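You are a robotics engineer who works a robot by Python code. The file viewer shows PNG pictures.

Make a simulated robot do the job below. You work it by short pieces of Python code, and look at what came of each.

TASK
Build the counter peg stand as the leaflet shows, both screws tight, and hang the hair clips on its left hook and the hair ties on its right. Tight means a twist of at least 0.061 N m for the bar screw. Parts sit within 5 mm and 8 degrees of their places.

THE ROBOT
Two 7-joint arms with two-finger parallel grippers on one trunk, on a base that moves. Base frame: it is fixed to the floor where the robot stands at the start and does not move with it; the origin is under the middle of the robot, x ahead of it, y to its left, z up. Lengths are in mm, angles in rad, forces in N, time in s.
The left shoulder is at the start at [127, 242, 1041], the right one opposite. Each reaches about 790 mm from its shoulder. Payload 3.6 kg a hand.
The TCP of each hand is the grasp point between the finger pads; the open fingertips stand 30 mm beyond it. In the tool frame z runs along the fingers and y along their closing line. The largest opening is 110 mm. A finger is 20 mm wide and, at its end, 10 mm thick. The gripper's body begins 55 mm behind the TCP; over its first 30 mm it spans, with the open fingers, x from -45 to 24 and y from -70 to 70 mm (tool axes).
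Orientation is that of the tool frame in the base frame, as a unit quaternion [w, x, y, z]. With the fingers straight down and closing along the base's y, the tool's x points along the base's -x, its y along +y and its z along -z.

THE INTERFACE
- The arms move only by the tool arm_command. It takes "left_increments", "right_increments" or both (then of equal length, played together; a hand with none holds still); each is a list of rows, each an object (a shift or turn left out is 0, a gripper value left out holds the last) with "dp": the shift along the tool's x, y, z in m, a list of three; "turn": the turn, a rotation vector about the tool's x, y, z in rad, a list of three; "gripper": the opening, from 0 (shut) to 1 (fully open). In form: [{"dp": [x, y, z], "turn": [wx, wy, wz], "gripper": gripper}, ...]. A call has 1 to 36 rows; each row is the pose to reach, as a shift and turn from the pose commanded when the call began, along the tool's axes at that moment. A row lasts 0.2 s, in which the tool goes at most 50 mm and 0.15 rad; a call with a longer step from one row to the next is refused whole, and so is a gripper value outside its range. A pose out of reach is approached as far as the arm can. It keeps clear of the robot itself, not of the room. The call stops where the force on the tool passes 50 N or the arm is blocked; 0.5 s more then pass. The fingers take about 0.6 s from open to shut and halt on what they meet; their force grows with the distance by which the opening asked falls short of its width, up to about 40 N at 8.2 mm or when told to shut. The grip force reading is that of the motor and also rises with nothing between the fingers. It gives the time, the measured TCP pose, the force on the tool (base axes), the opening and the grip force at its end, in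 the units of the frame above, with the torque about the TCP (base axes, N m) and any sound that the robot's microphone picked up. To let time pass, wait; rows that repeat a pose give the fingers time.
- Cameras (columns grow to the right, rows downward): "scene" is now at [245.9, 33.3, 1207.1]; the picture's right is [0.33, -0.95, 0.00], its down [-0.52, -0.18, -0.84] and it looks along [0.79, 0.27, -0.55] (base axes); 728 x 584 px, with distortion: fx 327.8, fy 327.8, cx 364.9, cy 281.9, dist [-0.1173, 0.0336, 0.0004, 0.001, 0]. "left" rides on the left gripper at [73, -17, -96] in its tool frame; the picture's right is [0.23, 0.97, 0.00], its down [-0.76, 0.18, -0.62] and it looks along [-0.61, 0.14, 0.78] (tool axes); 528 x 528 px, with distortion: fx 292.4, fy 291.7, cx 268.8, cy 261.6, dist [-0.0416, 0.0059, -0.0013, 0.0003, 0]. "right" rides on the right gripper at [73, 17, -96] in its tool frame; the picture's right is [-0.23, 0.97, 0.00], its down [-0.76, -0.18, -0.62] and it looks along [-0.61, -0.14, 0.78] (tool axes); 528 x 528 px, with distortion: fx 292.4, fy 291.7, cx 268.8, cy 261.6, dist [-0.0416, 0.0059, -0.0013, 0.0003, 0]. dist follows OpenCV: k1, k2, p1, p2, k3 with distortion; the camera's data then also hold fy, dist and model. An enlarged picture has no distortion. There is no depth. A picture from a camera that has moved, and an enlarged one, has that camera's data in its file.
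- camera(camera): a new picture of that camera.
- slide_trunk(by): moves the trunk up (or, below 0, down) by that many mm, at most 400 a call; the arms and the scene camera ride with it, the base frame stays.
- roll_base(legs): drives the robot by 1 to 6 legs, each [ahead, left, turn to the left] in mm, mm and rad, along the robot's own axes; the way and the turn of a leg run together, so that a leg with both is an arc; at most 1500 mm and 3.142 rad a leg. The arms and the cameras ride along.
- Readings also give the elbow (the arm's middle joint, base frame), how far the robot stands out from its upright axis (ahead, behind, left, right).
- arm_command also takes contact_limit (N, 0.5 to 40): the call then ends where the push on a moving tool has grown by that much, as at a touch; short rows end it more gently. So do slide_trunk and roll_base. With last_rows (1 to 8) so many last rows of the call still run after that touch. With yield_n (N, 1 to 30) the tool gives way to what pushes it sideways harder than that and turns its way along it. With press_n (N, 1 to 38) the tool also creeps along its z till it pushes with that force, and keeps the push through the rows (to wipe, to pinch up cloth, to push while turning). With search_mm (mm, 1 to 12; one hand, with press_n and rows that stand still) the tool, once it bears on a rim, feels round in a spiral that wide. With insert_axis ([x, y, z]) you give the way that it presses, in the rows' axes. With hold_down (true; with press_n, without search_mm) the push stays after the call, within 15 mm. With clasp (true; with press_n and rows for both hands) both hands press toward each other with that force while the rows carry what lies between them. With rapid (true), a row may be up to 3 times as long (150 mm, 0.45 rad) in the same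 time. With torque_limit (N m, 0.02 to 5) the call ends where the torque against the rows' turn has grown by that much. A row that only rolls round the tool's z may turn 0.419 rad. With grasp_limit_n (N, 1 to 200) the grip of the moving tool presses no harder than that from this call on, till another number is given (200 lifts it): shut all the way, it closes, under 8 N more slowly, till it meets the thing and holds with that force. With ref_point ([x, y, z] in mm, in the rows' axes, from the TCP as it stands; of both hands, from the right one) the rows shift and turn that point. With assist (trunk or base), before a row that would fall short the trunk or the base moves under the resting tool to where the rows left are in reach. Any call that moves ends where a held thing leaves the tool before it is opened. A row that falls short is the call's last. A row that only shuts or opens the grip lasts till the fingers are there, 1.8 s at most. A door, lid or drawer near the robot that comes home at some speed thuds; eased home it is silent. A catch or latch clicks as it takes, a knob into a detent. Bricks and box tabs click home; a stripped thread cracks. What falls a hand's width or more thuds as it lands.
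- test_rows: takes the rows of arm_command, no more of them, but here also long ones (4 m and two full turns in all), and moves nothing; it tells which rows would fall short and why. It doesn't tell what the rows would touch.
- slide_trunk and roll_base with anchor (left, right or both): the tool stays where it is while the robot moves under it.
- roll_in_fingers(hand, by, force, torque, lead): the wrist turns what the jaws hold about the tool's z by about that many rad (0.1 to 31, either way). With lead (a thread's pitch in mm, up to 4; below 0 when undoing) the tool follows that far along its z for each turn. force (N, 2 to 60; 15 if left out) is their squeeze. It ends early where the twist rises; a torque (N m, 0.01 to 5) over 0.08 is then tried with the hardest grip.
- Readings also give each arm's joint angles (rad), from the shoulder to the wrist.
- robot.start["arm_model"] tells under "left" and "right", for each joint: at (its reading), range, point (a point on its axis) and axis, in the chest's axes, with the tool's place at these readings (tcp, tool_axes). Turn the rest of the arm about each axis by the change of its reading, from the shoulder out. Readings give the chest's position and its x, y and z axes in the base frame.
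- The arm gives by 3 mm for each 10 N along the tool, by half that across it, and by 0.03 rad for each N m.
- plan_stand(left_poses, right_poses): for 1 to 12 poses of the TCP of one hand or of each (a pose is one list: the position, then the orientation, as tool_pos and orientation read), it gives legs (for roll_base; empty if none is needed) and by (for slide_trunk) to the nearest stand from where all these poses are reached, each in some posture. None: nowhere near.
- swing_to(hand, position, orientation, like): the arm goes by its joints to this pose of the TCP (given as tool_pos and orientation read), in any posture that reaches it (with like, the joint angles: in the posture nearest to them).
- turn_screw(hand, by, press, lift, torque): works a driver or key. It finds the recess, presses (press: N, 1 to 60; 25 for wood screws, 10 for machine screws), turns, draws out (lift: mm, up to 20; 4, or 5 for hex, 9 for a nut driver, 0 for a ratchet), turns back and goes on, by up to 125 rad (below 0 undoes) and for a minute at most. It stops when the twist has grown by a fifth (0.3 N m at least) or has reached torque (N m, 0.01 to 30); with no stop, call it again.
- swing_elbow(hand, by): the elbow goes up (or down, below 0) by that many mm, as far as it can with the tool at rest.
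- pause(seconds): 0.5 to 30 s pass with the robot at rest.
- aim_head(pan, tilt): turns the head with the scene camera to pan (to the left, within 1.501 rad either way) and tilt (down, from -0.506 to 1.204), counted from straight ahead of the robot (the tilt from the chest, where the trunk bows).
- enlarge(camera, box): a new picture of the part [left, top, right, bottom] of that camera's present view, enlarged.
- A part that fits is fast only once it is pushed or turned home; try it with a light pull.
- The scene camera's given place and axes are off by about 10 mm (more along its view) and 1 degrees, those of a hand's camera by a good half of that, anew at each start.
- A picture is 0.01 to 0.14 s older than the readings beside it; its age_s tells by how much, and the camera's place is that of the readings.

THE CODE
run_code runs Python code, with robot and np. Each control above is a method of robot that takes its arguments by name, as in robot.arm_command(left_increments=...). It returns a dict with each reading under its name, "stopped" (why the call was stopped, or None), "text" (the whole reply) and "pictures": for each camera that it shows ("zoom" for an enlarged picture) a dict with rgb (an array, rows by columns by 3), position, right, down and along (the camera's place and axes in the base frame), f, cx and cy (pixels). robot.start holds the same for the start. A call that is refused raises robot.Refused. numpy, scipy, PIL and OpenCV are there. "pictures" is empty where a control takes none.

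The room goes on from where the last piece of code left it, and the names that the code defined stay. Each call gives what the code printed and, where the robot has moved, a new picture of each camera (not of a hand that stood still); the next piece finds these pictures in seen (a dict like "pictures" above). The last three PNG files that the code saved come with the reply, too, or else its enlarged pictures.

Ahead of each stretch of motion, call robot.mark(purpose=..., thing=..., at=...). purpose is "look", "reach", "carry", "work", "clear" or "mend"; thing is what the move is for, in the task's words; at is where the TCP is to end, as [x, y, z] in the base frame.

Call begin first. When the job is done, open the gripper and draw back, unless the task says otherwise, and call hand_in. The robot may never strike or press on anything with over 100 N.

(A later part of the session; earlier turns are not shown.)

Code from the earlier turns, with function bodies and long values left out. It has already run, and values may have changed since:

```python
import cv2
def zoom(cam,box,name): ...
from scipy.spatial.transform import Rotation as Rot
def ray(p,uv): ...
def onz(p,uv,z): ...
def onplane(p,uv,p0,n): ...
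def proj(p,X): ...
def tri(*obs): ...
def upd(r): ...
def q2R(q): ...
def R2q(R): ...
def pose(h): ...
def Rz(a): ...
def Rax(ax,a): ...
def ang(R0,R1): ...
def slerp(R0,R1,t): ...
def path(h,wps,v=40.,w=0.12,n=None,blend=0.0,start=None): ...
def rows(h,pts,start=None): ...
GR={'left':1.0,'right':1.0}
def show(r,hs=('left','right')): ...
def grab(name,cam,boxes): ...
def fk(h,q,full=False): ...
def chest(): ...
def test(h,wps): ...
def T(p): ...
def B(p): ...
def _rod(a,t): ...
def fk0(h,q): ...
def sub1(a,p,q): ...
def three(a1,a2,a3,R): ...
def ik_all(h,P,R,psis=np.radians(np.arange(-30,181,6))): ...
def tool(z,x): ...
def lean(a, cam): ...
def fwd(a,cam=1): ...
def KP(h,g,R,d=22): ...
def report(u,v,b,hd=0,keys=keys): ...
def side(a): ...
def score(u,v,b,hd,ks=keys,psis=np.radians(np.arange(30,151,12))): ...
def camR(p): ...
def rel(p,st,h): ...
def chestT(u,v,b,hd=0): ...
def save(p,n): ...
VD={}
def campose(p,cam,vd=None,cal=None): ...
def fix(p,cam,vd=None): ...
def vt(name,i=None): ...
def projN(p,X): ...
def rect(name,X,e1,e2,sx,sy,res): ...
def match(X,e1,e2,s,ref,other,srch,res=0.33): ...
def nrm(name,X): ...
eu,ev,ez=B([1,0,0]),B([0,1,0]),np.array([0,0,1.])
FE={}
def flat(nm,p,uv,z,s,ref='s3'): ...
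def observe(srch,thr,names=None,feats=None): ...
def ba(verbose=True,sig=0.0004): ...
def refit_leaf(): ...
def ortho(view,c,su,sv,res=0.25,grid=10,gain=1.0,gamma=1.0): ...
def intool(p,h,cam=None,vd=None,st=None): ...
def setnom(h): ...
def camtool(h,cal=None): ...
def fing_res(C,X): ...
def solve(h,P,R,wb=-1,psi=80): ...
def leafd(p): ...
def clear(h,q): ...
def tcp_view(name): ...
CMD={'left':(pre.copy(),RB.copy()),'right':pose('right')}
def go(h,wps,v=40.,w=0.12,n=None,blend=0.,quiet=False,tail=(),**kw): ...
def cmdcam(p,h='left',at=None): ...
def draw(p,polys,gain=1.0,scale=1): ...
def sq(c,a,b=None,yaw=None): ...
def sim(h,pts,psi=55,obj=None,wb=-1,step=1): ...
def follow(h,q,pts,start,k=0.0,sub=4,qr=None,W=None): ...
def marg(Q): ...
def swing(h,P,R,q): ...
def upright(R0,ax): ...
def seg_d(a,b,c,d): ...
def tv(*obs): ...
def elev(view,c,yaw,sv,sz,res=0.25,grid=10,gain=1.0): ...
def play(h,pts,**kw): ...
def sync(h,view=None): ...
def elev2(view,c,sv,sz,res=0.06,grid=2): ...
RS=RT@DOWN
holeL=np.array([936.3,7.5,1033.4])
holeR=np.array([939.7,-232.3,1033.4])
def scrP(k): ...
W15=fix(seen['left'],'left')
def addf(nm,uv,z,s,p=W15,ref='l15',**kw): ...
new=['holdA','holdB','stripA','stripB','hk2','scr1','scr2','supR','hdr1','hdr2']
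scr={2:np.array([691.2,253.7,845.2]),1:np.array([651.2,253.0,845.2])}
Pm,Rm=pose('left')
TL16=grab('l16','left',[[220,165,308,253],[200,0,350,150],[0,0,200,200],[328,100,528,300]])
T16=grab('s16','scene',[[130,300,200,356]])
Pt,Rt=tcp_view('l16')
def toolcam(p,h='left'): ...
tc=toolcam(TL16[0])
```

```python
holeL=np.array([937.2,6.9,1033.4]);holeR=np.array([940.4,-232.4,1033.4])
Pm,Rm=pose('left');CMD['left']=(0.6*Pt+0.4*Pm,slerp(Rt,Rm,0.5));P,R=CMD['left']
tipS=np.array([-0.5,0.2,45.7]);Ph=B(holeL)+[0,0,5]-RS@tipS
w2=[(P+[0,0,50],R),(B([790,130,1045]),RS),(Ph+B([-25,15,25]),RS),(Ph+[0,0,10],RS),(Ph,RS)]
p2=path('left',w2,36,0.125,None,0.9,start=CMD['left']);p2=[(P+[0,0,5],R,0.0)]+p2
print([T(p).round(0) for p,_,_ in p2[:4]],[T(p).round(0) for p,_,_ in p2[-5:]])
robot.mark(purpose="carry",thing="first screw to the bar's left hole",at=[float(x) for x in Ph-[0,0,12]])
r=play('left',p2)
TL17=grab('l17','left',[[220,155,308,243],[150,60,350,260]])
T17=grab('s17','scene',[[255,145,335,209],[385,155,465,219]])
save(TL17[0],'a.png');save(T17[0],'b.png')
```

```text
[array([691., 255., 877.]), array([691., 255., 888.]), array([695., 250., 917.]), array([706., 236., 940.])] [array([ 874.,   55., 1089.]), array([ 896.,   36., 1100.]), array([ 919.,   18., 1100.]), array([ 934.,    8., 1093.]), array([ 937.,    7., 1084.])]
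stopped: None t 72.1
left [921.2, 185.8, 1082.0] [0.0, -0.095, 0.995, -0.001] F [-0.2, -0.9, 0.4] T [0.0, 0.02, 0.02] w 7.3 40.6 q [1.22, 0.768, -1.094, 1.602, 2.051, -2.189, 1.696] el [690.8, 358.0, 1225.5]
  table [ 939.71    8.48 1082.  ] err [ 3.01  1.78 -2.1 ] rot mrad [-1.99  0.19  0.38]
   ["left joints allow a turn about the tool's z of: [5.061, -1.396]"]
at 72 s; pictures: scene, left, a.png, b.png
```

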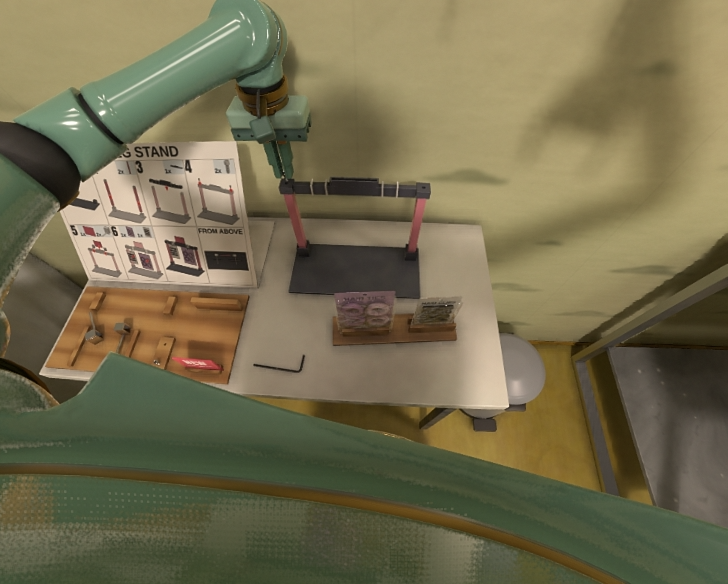

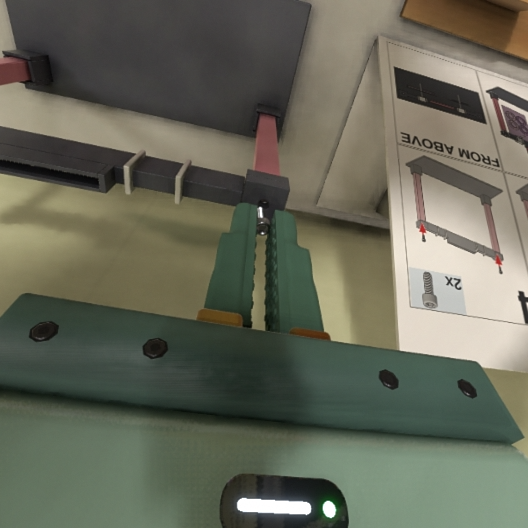

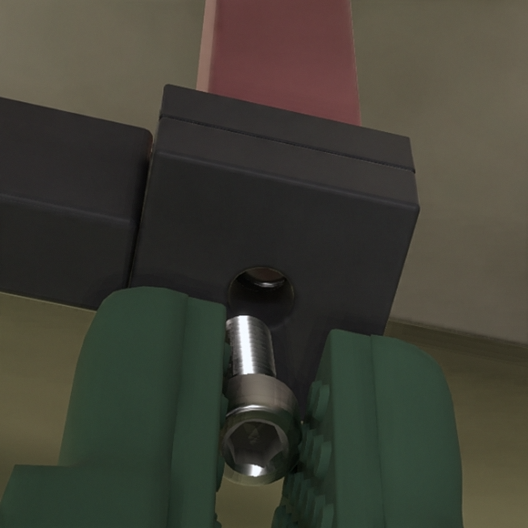

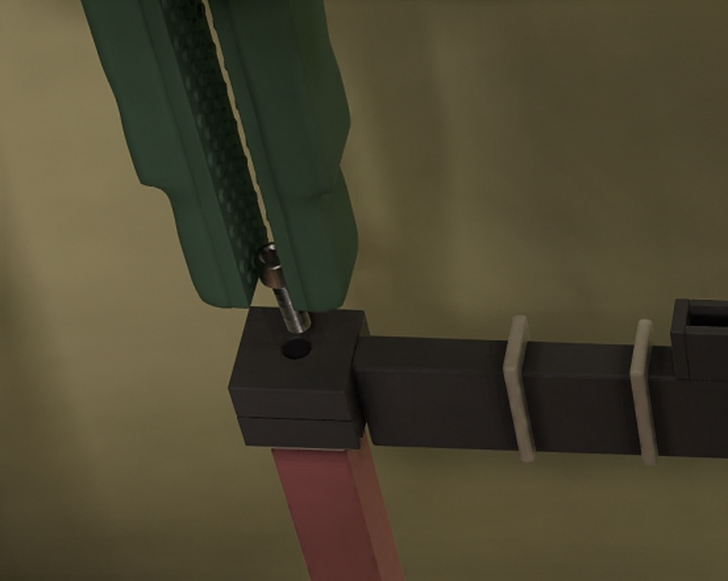

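```python
hc,sc=vt('l17',0),fix(T17[0],'scene',VD['s15'])
big=np.hstack([cv2.resize(TL17[0]['rgb'][250:500,180:340],None,fx=3,fy=3,interpolation=cv2.INTER_CUBIC),cv2.resize(T17[0]['rgb'][235:360,240:320],None,fx=6,fy=6,interpolation=cv2.INTER_CUBIC)])
save(np.clip(big*1.8,0,255).astype(np.uint8),'a.png')
print(T(tcp_view('l17')[0]))
for nm,u1,u2 in[('hole',(261,298),(296,348)),('tip',(248,337),(298.5,324)),('head',(260,446),(269,255))]:
    X,e=tri((hc,u1),(sc,u2));print(nm,T(X),e)
print('hole on plane',T(onz(hc,(261,298),1033.4)),T(onz(sc,(296,348),1033.4)))
tc=toolcam(TL17[0]);print('in tool: head',onz(tc,(260,446),26.5),'tip',onz(tc,(248,337),45.5),'hole',[onz(tc,(261,298),z_) for z_ in(48,50)])
for nm,uv in[('FL',(150,150)),('FR',(418,207))]: print(nm,T(onz(hc,uv,1033.4)))
```

```text
[ 939.27    7.32 1081.27]
hole [ 937.63    7.33 1033.04] [0.3, 0.3]
tip [ 939.66    6.44 1037.39] [0.52, 0.52]
head [ 939.87    8.2  1054.79] [0.14, 0.14]
hole on plane [ 937.28    7.54 1033.4 ] [ 937.44    6.93 1033.4 ]
in tool: head [-0.55  0.98 26.5 ] tip [-0.99 -0.29 45.5 ] hole [array([ 1.89,  0.23, 48.  ]), array([ 0.88,  0.44, 50.  ])]
FL [ 925.74   -5.05 1033.4 ]
FR [ 925.29   19.07 1033.4 ]
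at 72 s; pictures: a.png
```

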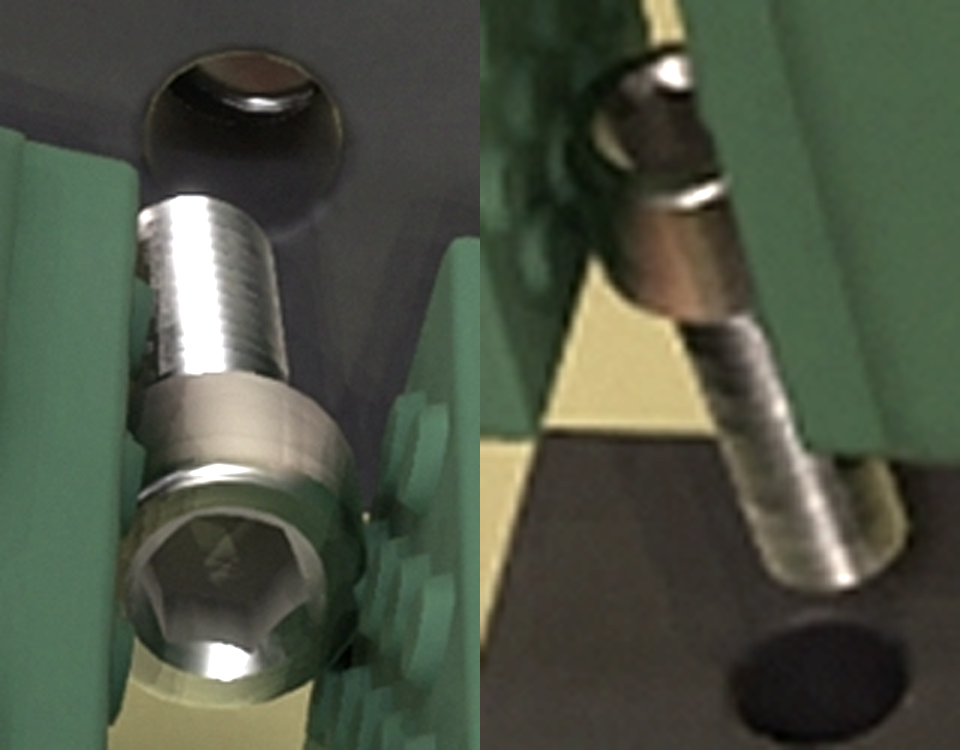

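```python
P,R=CMD['left'];P1=P+B([-2.2,0.7,-1])
robot.mark(purpose="work",thing="set the first screw in its hole",at=[float(x) for x in P1-[0,0,10]])
pts=[(P1,R,0.0),(P1,R,0.0)]+[(P1-[0,0,d],R,0.0) for d in np.arange(1.5,15.1,1.5)]
r=play('left',pts,contact_limit=4)
TL18=grab('l18','left',[[220,155,308,243],[150,60,350,260]])
T18=grab('s18','scene',[[255,145,335,209]])
save(TL18[0],'a.png');save(T18[0],'b.png');print(T(tcp_view('l18')[0]))
```

```text
stopped: stopped in row 11 (left hand): the force on the tool changed by as much as was asked; the commanded pose now lies on the row's line, as far along as the tool got t 74.9
left [917.8, 183.8, 1070.5] [0.001, -0.095, 0.995, -0.001] F [0.5, -0.4, 1.7] T [-0.01, 0.02, -0.02] w 7.3 40.2 q [1.192, 0.77, -1.094, 1.611, 2.018, -2.162, 1.686] el [688.1, 357.7, 1221.5]
  table [ 936.      7.16 1070.5 ] err [ 1.5  -0.24  2.4 ] rot mrad [-2.18 -1.8   0.38]
   ["left joints allow a turn about the tool's z of: [5.061, -1.396]", "stopped in row 11 (left hand): the force on the tool changed by as much as was asked; the commanded pose now lies on the row's line, as far along as the tool got"]
[ 936.49    7.06 1070.72]
at 75 s; pictures: scene, left, a.png, b.png
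```

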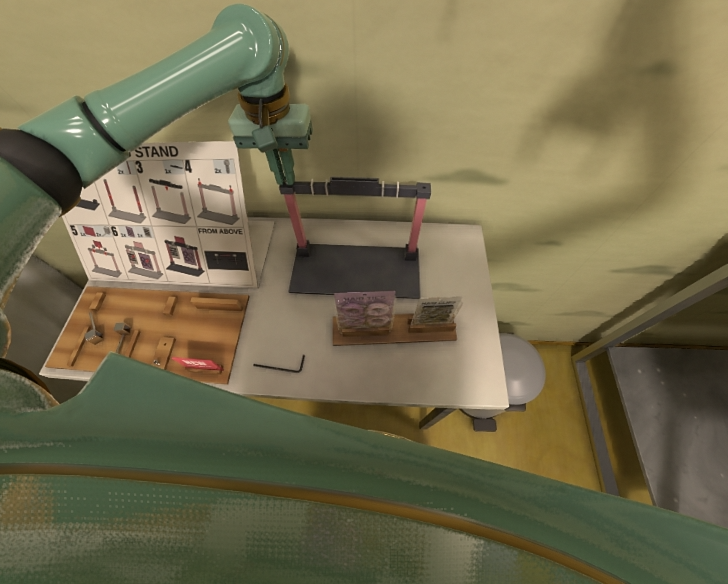

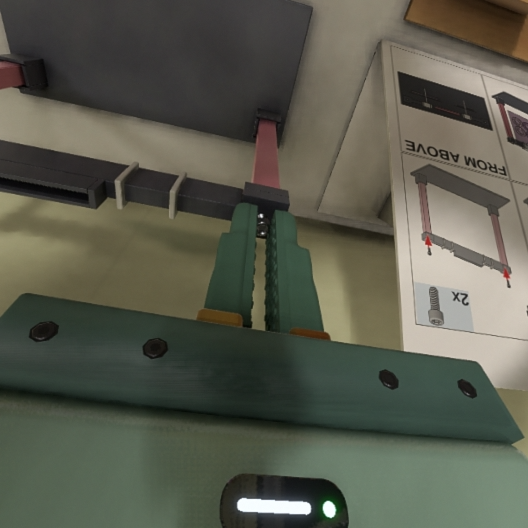

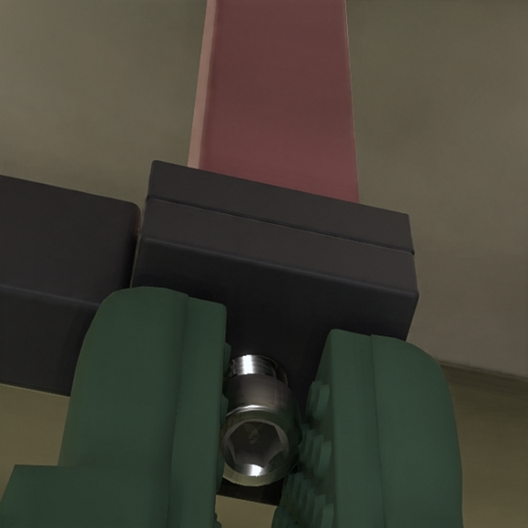

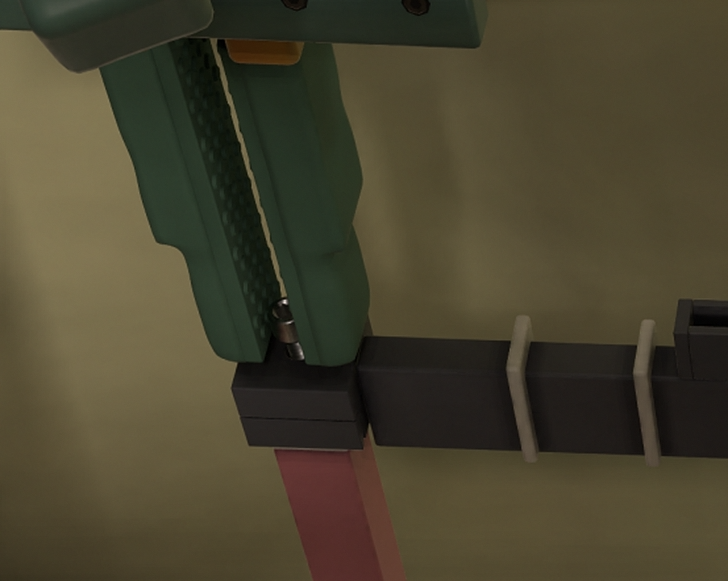

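```python
P,R=CMD['left']
robot.mark(purpose="work",thing="screw in the first screw",at=[float(x) for x in P-[0,0,6]])
P1=P+B([0.9,0,-0.3])
r=play('left',[(P,R,0.14),(P1,R,0.14)])
TL19=grab('l19','left',[[220,165,308,253],[150,60,350,260]])
T19=grab('s19','scene',[[255,145,335,209]])
save(TL19[0],'a.png');save(T19[0],'b.png');print(T(tcp_view('l19')[0]))
```

```text
stopped: None t 75.8
left [918.4, 184.8, 1069.8] [0.0, -0.095, 0.995, 0.0] F [0.3, -0.4, 0.2] T [-0.01, 0.01, 0.04] w 15.1 0.1 q [1.19, 0.77, -1.093, 1.607, 2.016, -2.159, 1.681] el [688.1, 357.7, 1221.5]
  table [ 936.77    8.03 1069.8 ] err [-0.12  0.87 -0.4 ] rot mrad [ 2.18  1.8  -0.  ]
   ["left joints allow a turn about the tool's z of: [5.061, -1.396]"]
[ 937.05    6.37 1070.31]
at 76 s; pictures: scene, left, a.png, b.png
```

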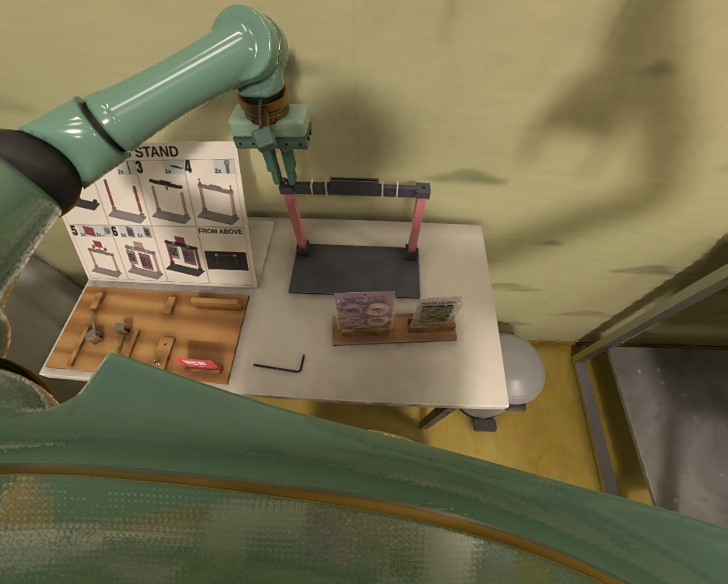

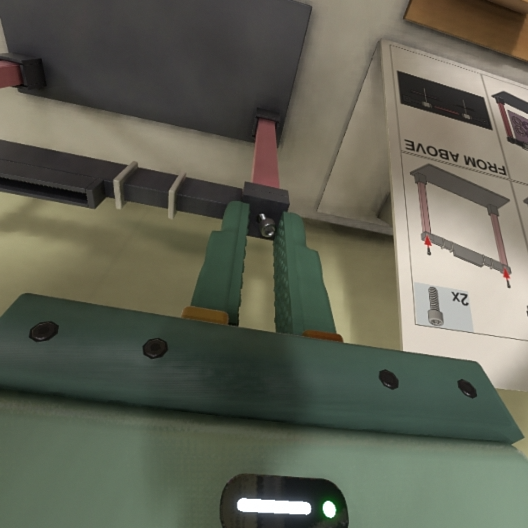

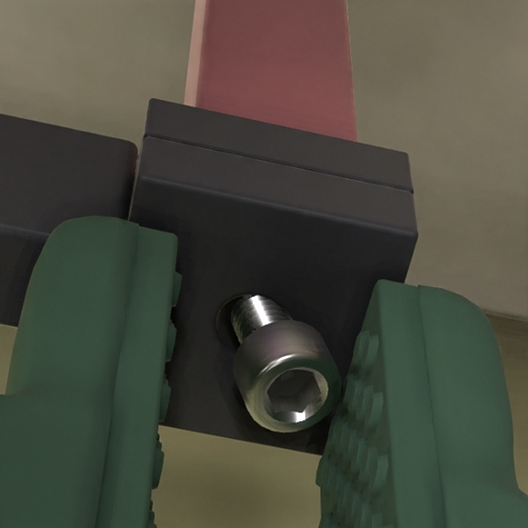

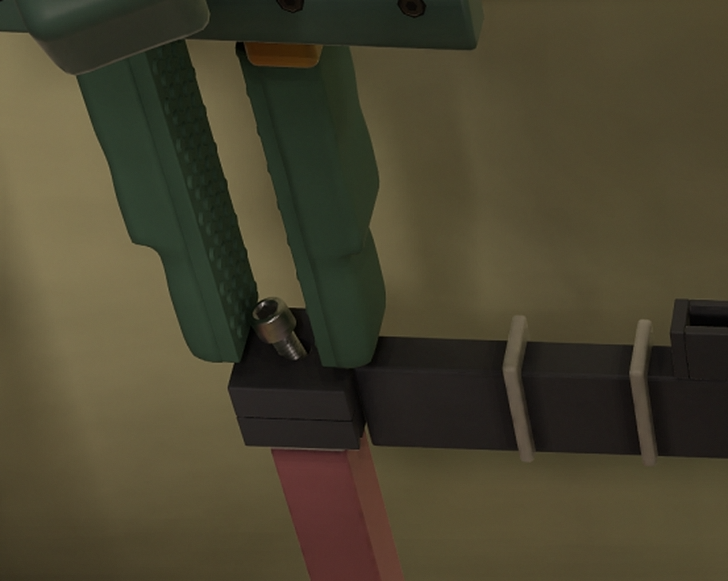

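```python
tc=toolcam(TL19[0]);print('head in tool',onz(tc,(294,393),26.3))
P,R=CMD['left']
rw=[{'gripper':0.0}]*2+[{'turn':[0,0,float(a)],'gripper':0.0} for a in np.linspace(0,2.2,9)[1:]]
r=upd(robot.arm_command(left_increments=rw,press_n=3,grasp_limit_n=15));GR['left']=0.0;show(r,('left',));print(r['text'].split('head pan')[1],T(pose('left')[0]))
TL20=grab('l20','left',[[220,165,308,253],[150,60,350,260]])
T20=grab('s20','scene',[[255,145,335,209]])
save(TL20[0],'a.png');save(T20[0],'b.png');print(T(tcp_view('l20')[0]))
```

```text
head in tool [-0.39  3.85 26.3 ]
stopped: None t 79.1
left [917.8, 182.7, 1066.5] [-0.001, 0.846, 0.534, 0.0] F [-0.3, 0.1, 1.6] T [-0.01, -0.01, -0.01] w 7.3 25.9 q [1.028, 0.688, -0.84, 1.606, 2.012, -2.395, -0.431] el [684.2, 339.3, 1181.8]
, tilt: [0.25, 1.051] [ 935.79    6.08 1066.5 ]
[ 936.25    9.11 1066.44]
at 79 s; pictures: scene, left, a.png, b.png
```

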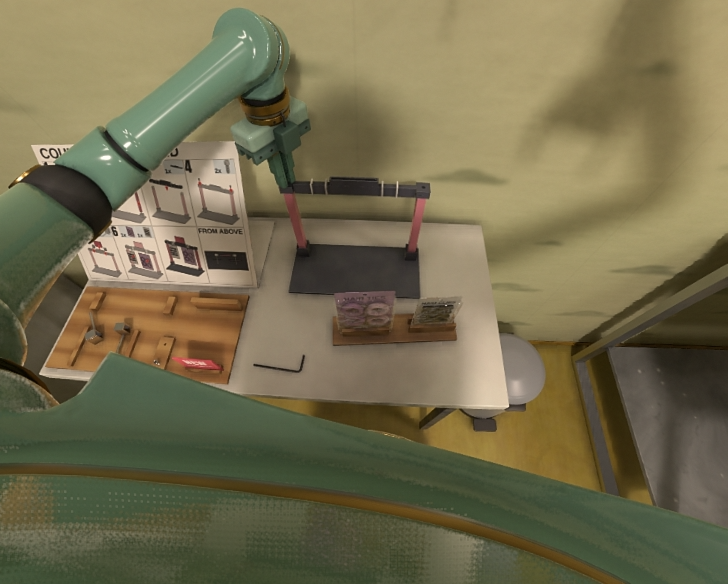

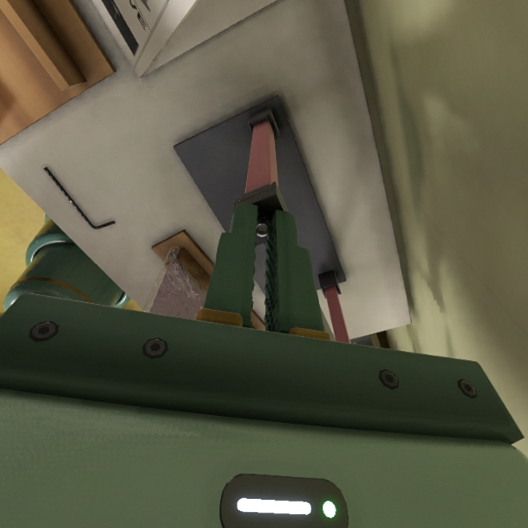

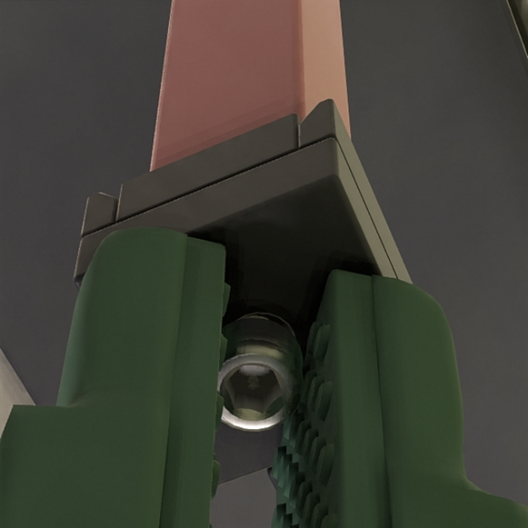

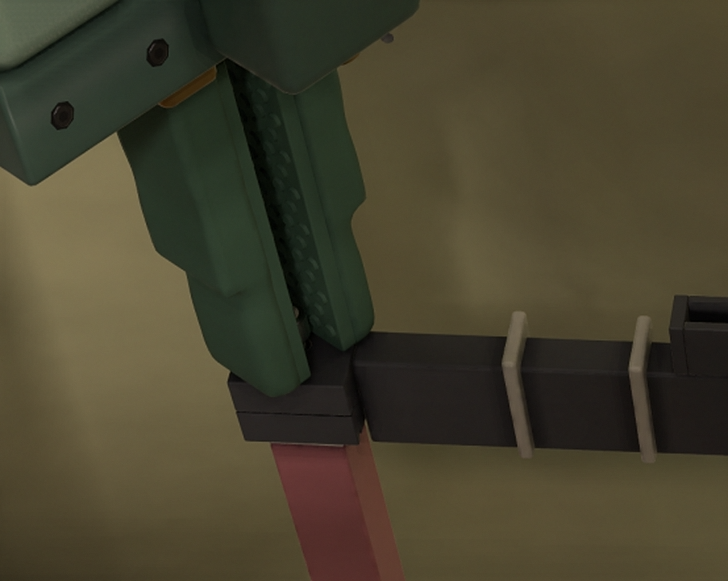

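```python
rw=[{'gripper':0.14,'dp':[0,0,-0.0004]}]+[{'turn':[0,0,float(-a)],'dp':[0,0,-0.0004],'gripper':0.14} for a in np.linspace(0,2.2,7)[1:]]
r=upd(robot.arm_command(left_increments=rw,grasp_limit_n=200));GR['left']=0.14;show(r,('left',));print(r['text'].split('head pan')[1],T(pose('left')[0]),1000*T(Rot.from_matrix(pose('left')[1]@RS.T).as_rotvec()))
def look(n,hole,box):
    a=grab('l%d'%n,'left',[[220,165,308,253],[150,60,350,260]]);b=grab('s%d'%n,'scene',[box])
    save(a[0],'a.png');save(b[0],'b.png');print('tcp cam',T(tcp_view('l%d'%n)[0]),'read',T(pose('left')[0]));return a,b
TL21,T21=look(21,holeL,[255,145,335,209])
```

```text
stopped: None t 81.2
left [919.2, 185.5, 1066.7] [-0.002, -0.097, 0.995, 0.002] F [-0.1, 0.8, 1.4] T [-0.04, 0.01, -0.04] w 15.2 0.2 q [1.23, 0.782, -1.164, 1.599, 2.009, -2.096, 1.655] el [685.4, 357.1, 1230.6]
, tilt: [0.25, 1.051] [ 937.69    8.56 1066.7 ] [4.36 3.6  4.36]
tcp cam [ 937.29    6.68 1066.12] read [ 937.69    8.56 1066.7 ]
at 81 s; pictures: scene, left, a.png, b.png
```

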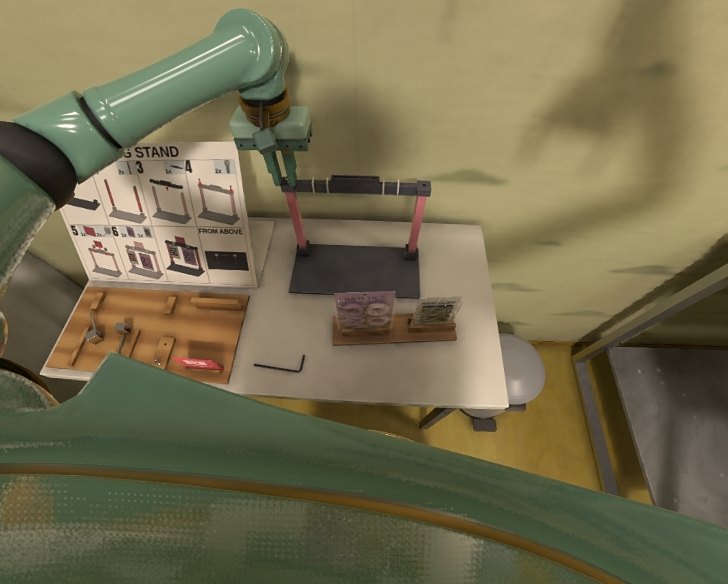

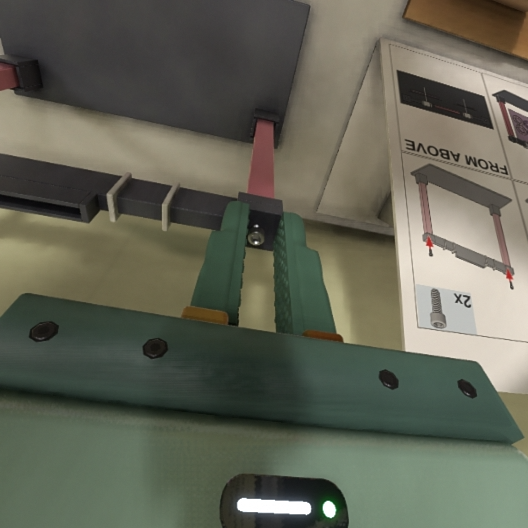

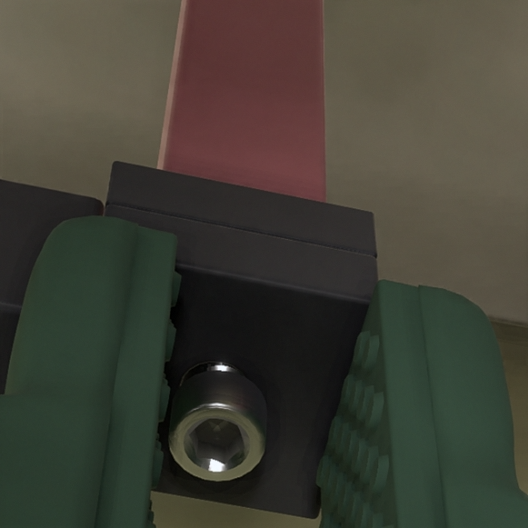

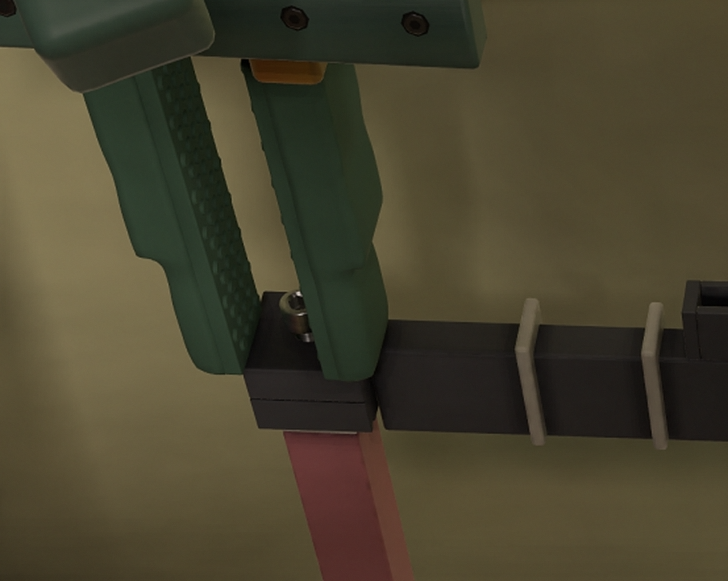

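```python
T21b=grab('s21','scene',[[255,145,335,209],[385,155,465,219],[270,220,391,317],[330,220,451,317],[135,285,256,382],[135,135,256,232],[30,205,151,302],[215,315,336,412]])
observe(2.5,0.88,names=['s21'],feats=[k for k in FE if k.startswith(('leaf','tray','key','rack'))]);print([k for k,f in FE.items() if 's21' in f['obs']]);ba(False);print(VD['s21'])
save(np.vstack([np.hstack([ortho(v,c,22,22,0.125,5,gain=2.5) for c in([936,8,855.6],[940,-232,855.6],[835,25,824],[839,-254,824])]) for v in('s11','s21')]),'a.png')
save(np.hstack([ortho('s21',[c[0],c[1],1033.4],20,20,0.1,5,gain=2) for c in(holeL,holeR)]+[ortho('l21',[holeL[0],holeL[1],1033.4],20,20,0.1,5,gain=2)]),'b.png')
tc=toolcam(TL21[0]);print([onz(tc,(217,442),z_) for z_ in(25,26,27)])
```

```text
['leaf03', 'leaf04', 'leaf13', 'leaf14', 'leaf20', 'leaf21', 'leaf22', 'leaf30', 'leaf31', 'trayBR', 'trayFR', 'key bend', 'key long', 'key short']
cost 72.8 n 203 median mm 0.09
scene [  0.75   1.16   4.84  10.33 -12.53  -5.83] [0.93 0.95 1.02 1.35 1.4  1.34]
left [ 2.09 -0.51 -3.09  4.47  7.14 -7.4 ] [0.45 0.44 0.69 1.15 1.34 1.36]
right [-0.06 -2.94  6.96  1.89 -6.96  5.75] [2.1  2.31 1.86 3.21 3.22 2.09]
[ 0.25  0.03  0.17  0.35 -0.3  -0.62]
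[array([-5.83, -1.49, 25.  ]), array([-6.49, -1.38, 26.  ]), array([-7.15, -1.27, 27.  ])]
at 81 s; pictures: a.png, b.png
```

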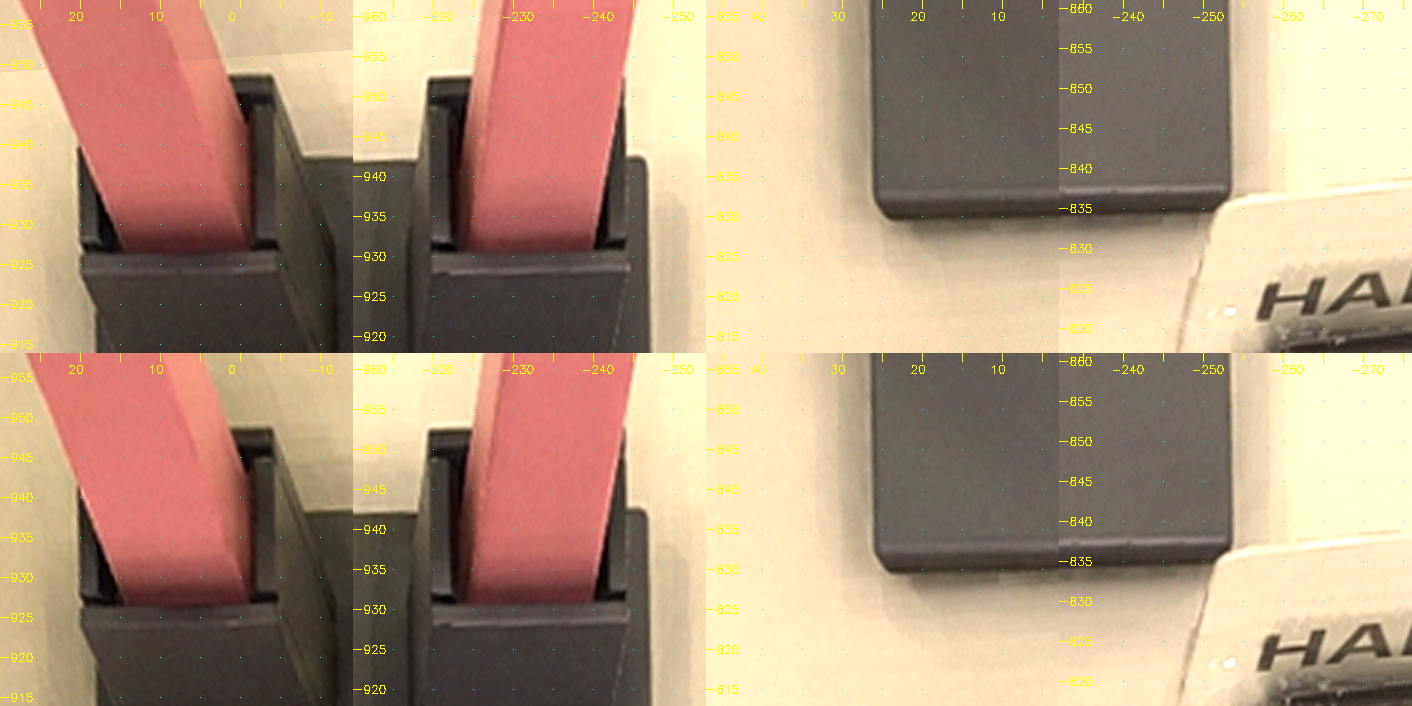

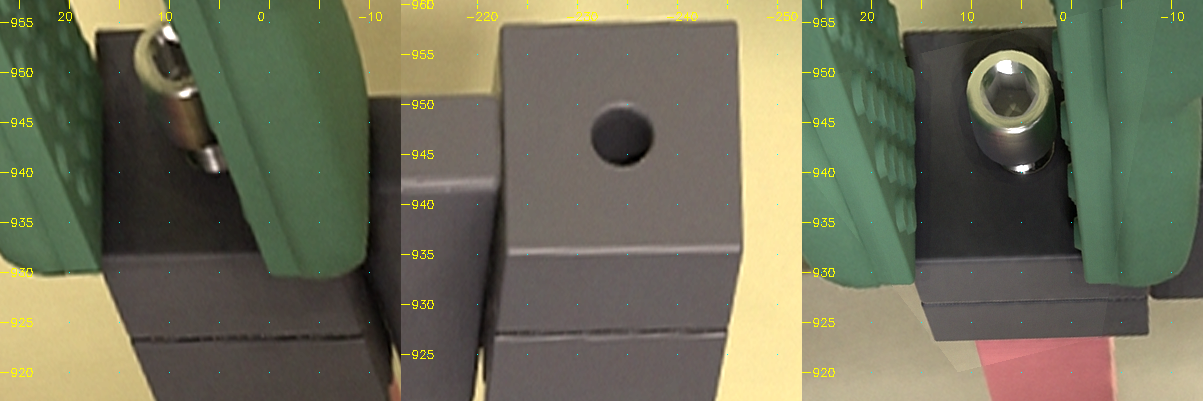

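```python
P,R=pose('left');CMD['left']=(P,R)
Rn=slerp(R,RS,0.6)
r=play('left',[(P+R@np.array([-6.1,-1.3,0]),Rn,0.14)])
r=upd(robot.roll_in_fingers(hand='left',by=9.4,lead=0.8,force=15,torque=0.1));show(r,('left',));print(r['text'].split('head pan')[1],T(pose('left')[0]),T(Rot.from_matrix(pose('left')[1]@RS.T).as_rotvec()))
TL22,T22=look(22,holeL,[255,145,335,209])
```

```text
stopped: None t 81.9
left [925.0, 185.4, 1065.6] [0.001, -0.095, 0.995, 0.002] F [0.4, 0.0, -0.4] T [0.01, 0.0, 0.0] w 15.3 0.1 q [1.232, 0.768, -1.161, 1.573, 1.998, -2.094, 1.635] el [691.6, 356.2, 1234.2]
  table [ 943.37    7.37 1065.6 ] err [-0.43  0.08 -1.07] rot mrad [ 2.05 -3.81 -1.37]
   ["left joints allow a turn about the tool's z of: [4.887, -1.396]"]
stopped: the twist at the wrist rose to the torque asked for t 117.4
left [921.6, 185.7, 1066.3] [0.0, 0.566, 0.825, 0.0] F [0.0, 0.5, 0.1] T [-0.06, 0.02, 0.02] w 14.3 0.1 q [1.311, 0.801, -1.283, 1.588, 2.011, -1.991, 0.202] el [692.1, 360.9, 1244.4]
, tilt: [0.25, 1.051]
fingers rolled: 8.046
strokes: 6
stopped: the twist at the wrist rose to the torque asked for [ 940.09    8.31 1066.3 ] [ 0.    0.   -1.39]
tcp cam [ 940.76    8.82 1066.31] read [ 940.09    8.31 1066.3 ]
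at 117 s; pictures: scene, left, a.png, b.png
```

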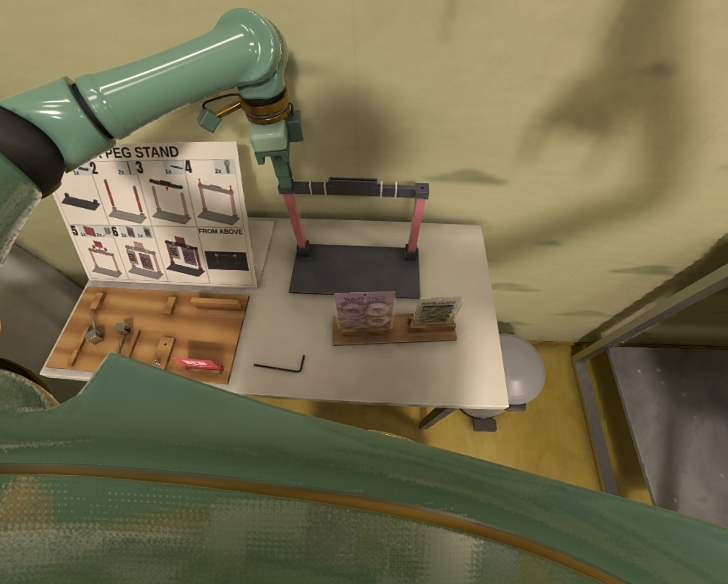

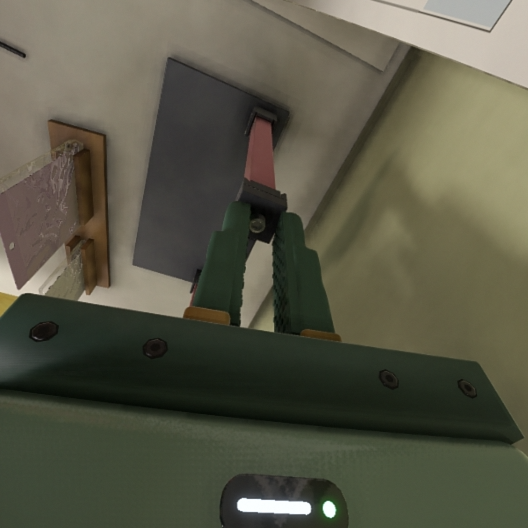

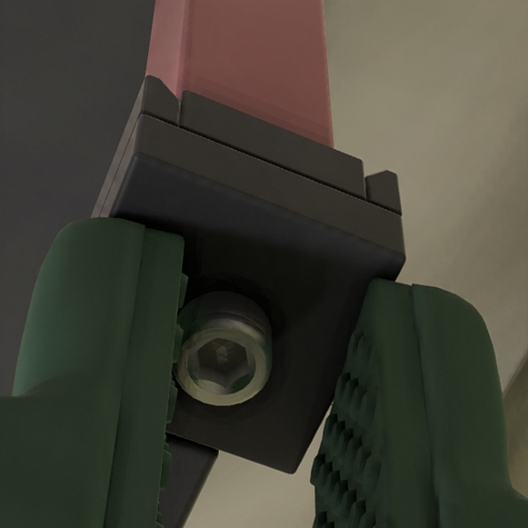

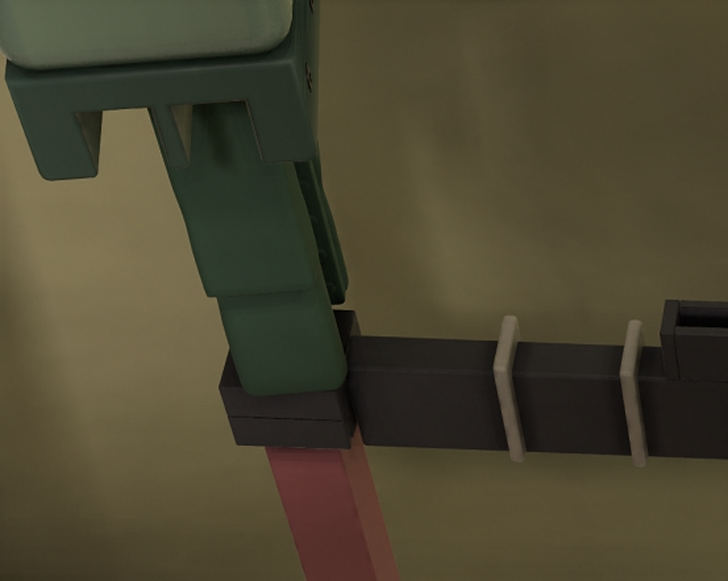

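```python
save(np.hstack([ortho(v,[940,7,1033.4],20,20,0.06,5,gain=2.6) for v in('l22','l21')]),'a.png')
for v in('l22','l21'): print(v,T(vt(v,0)['position']))
```

```text
l22 [ 913.13   80.3  1163.19]
l21 [ 862.96   -9.   1163.52]
at 117 s; pictures: a.png
```

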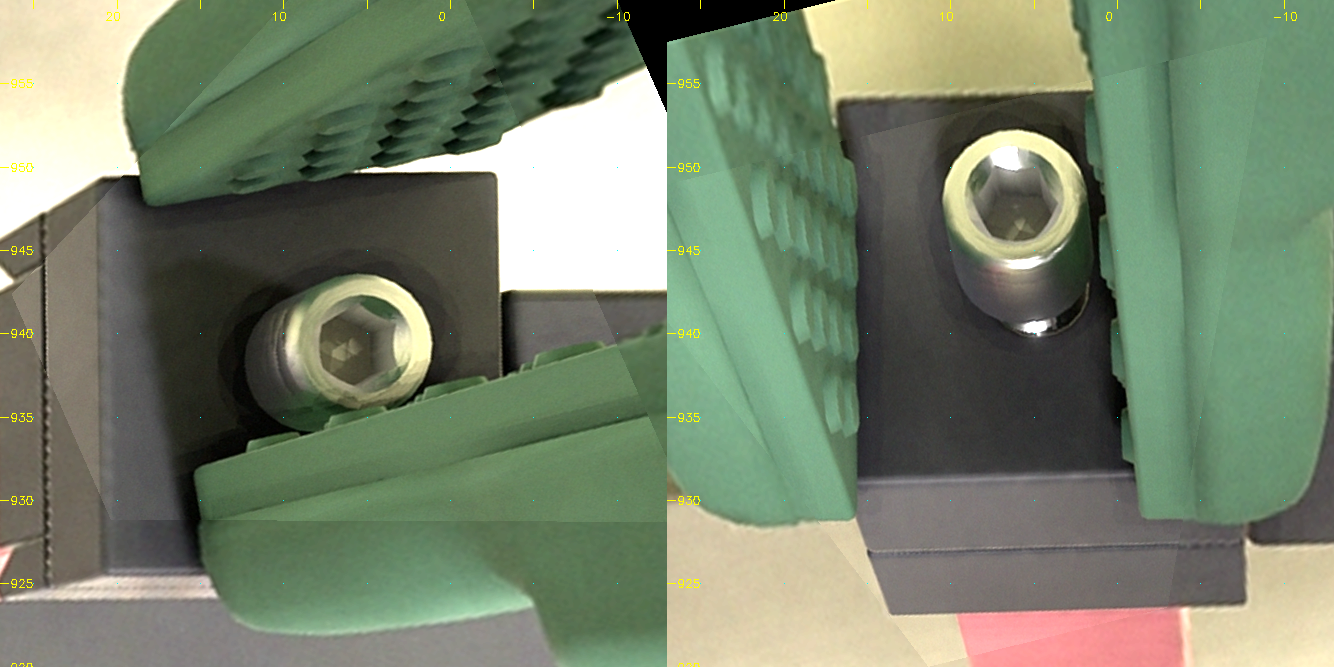

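```python
P,R=pose('left');CMD['left']=(P,R)
tc=toolcam(TL22[0]);hd=onz(tc,(222,363),26.5);print(hd)
P1=P+R@np.array([hd[0],hd[1],0])
pts=[(P+(P1-P)*s,slerp(R,RS,s),0.16) for s in np.linspace(0,1,11)[1:]]
r=play('left',pts)
TL23,T23=look(23,holeL,[255,145,335,209])
save(np.hstack([ortho(v,[940,7,1033.4],20,20,0.06,5,gain=2.6) for v in('l23','s23')]),'c.png')
for v in('l23','s23'): print(v,T(vt(v,0)['position']))
```

```text
[ 0.9  -2.56 26.5 ]
stopped: None t 119.8
left [919.5, 185.7, 1067.5] [-0.001, -0.093, 0.996, 0.001] F [-0.9, -0.3, 0.0] T [0.04, 0.0, -0.01] w 17.2 0.1 q [1.447, 0.82, -1.48, 1.597, 2.037, -1.861, 1.552] el [695.3, 365.1, 1274.0]
  table [ 938.02    8.7  1067.5 ] err [ 0.62 -0.04  1.2 ] rot mrad [ 2.18  1.8  -3.79]
   ["left joints allow a turn about the tool's z of: [4.887, -1.571]"]
tcp cam [ 939.03    7.72 1067.12] read [ 938.02    8.7  1067.5 ]
l23 [ 864.13   -7.15 1164.21]
s23 [ 510.4  -165.35 1434.03]
at 120 s; pictures: scene, left, a.png, b.png, c.png
```

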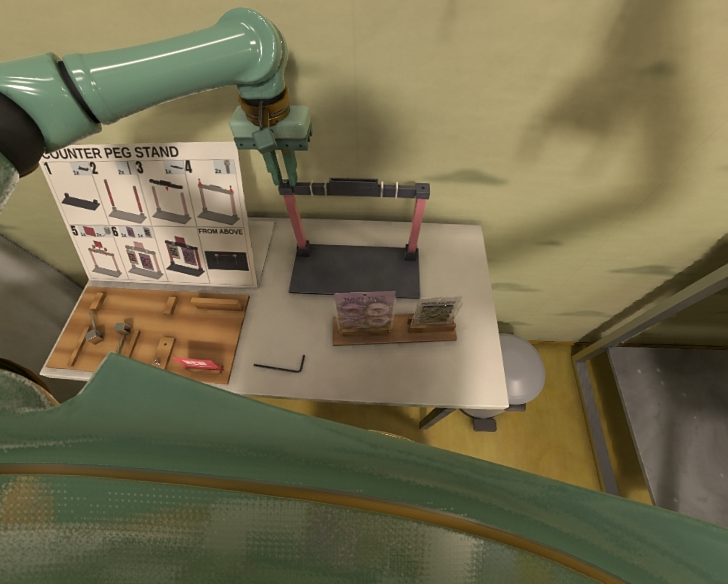

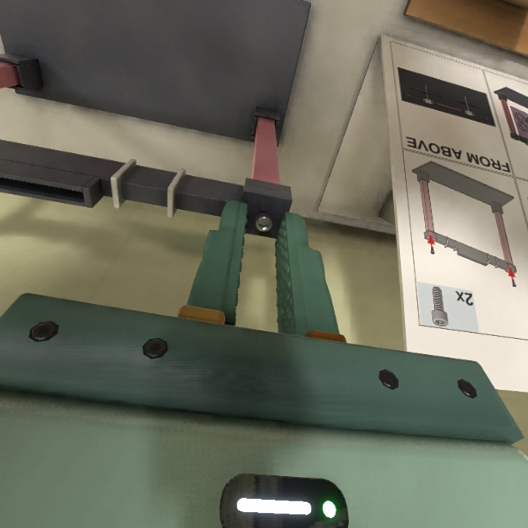

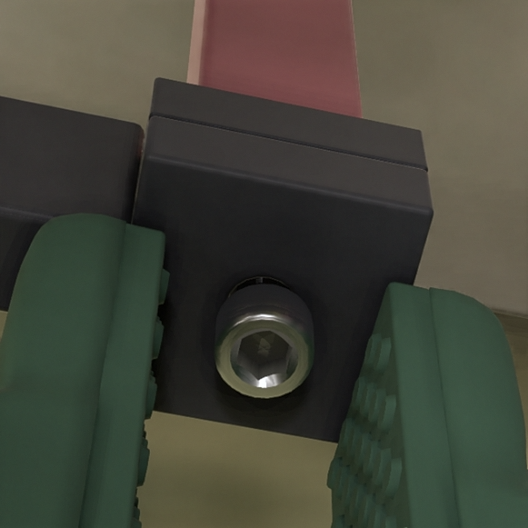

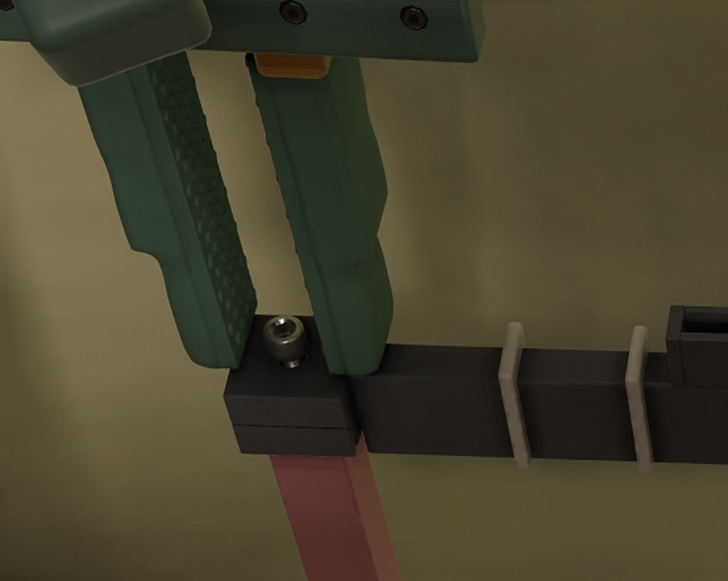

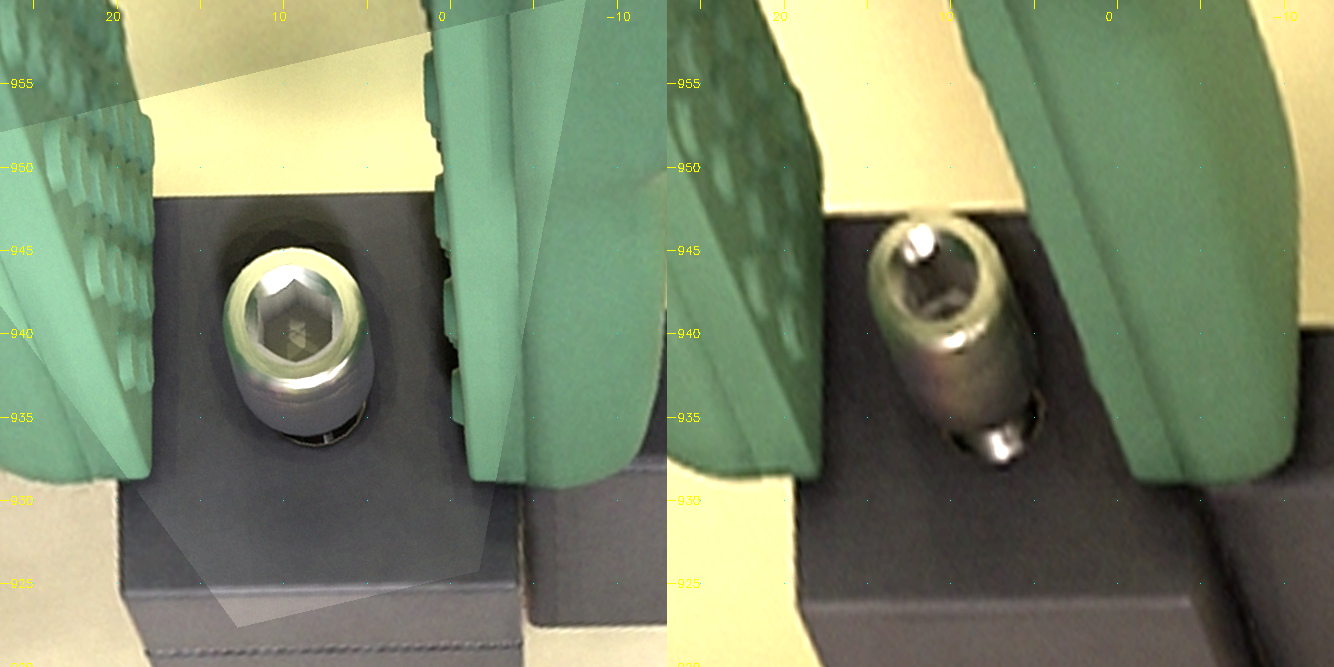

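```python
P,R=pose('left');CMD['left']=(P,R)
tc=toolcam(TL23[0]);hd=onz(tc,(264,356),26.9);print(hd)
d=[float(hd[0]/1000),float((hd[1]-0.3)/1000),0.0009]
robot.mark(purpose="work",thing="screw in the first screw",at=[float(x) for x in P-[0,0,3]])
r=upd(robot.arm_command(left_increments=[{'dp':d,'gripper':0.16},{'dp':d,'gripper':0.0}]));show(r,('left',))
print(T(pose('left')[0]))
rw=[{'turn':[0,0,float(a)]} for a in list(np.linspace(0,2.2,12)[1:])+[2.2]*3]
r=upd(robot.arm_command(left_increments=rw,press_n=3,torque_limit=0.09));GR['left']=0.0;print(r['text']);print(T(pose('left')[0]),T(Rot.from_matrix(pose('left')[1]@RS.T).as_rotvec()))
TL24,T24=look(24,holeL,[255,145,335,209])
```

```text
[ 2.13  0.69 26.9 ]
stopped: None t 120.5
left [916.9, 187.7, 1066.3] [-0.001, -0.091, 0.996, -0.001] F [-0.5, -0.9, 0.5] T [-0.01, 0.02, -0.02] w 6.9 40.1 q [1.442, 0.829, -1.477, 1.607, 2.033, -1.852, 1.546] el [691.4, 367.1, 1270.4]
[ 935.85   11.16 1066.3 ]
clock: 122.8
left_tool_pos: [917.0, 187.3, 1066.2]
left_orientation: [-0.001, 0.413, 0.911, -0.002]
left_wrist_force: [0.3, -1.2, 1.8]
left_wrist_torque: [0.01, 0.01, -0.02]
left_gripper_width: 6.9
left_gripper_force: 40.2
left_joint angles: [1.351, 0.819, -1.347, 1.607, 2.018, -1.946, 0.548]
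left_elbow: [691.0, 367.4, 1253.0]
right_tool_pos: [790.0, -354.5, 1319.4]
right_orientation: [0.002, 0.001, 1.0, 0.001]
right_wrist_force: [1.3, -0.1, -0.3]
right_wrist_torque: [0.0, 0.02, 0.03]
right_gripper_width: 109.9
right_gripper_force: 0.0
right_joint angles: [2.255, 0.998, -1.674, 1.953, -1.941, 2.311, -2.988]
right_elbow: [619.2, -572.5, 1421.3]
left joints allow a turn about the tool's z of: [3.84, -2.618]
trunk travel left (down, up): [-427.0, 336.0]
robot x, y, heading: [423.4, -84.2, -0.005]
stands out: [554.0, 309.0, 522.0, 556.0]
chest position: [443.4, -84.7, 1313.4]
chest axes: [[0.9983, -0.0014, -0.0584], [0.0014, 1.0, 0.0001], [0.0584, -0.0002, 0.9983]]
head pan, tilt: [0.25, 1.051]
stopped in row 6 (left hand): the torque grew by the amount asked; the commanded pose is now the measured one
[ 935.87   10.75 1066.2 ] [-0.    0.   -1.04]
tcp cam [ 936.61    9.39 1066.35] read [ 935.87   10.75 1066.2 ]
at 123 s; pictures: scene, left, a.png, b.png
```

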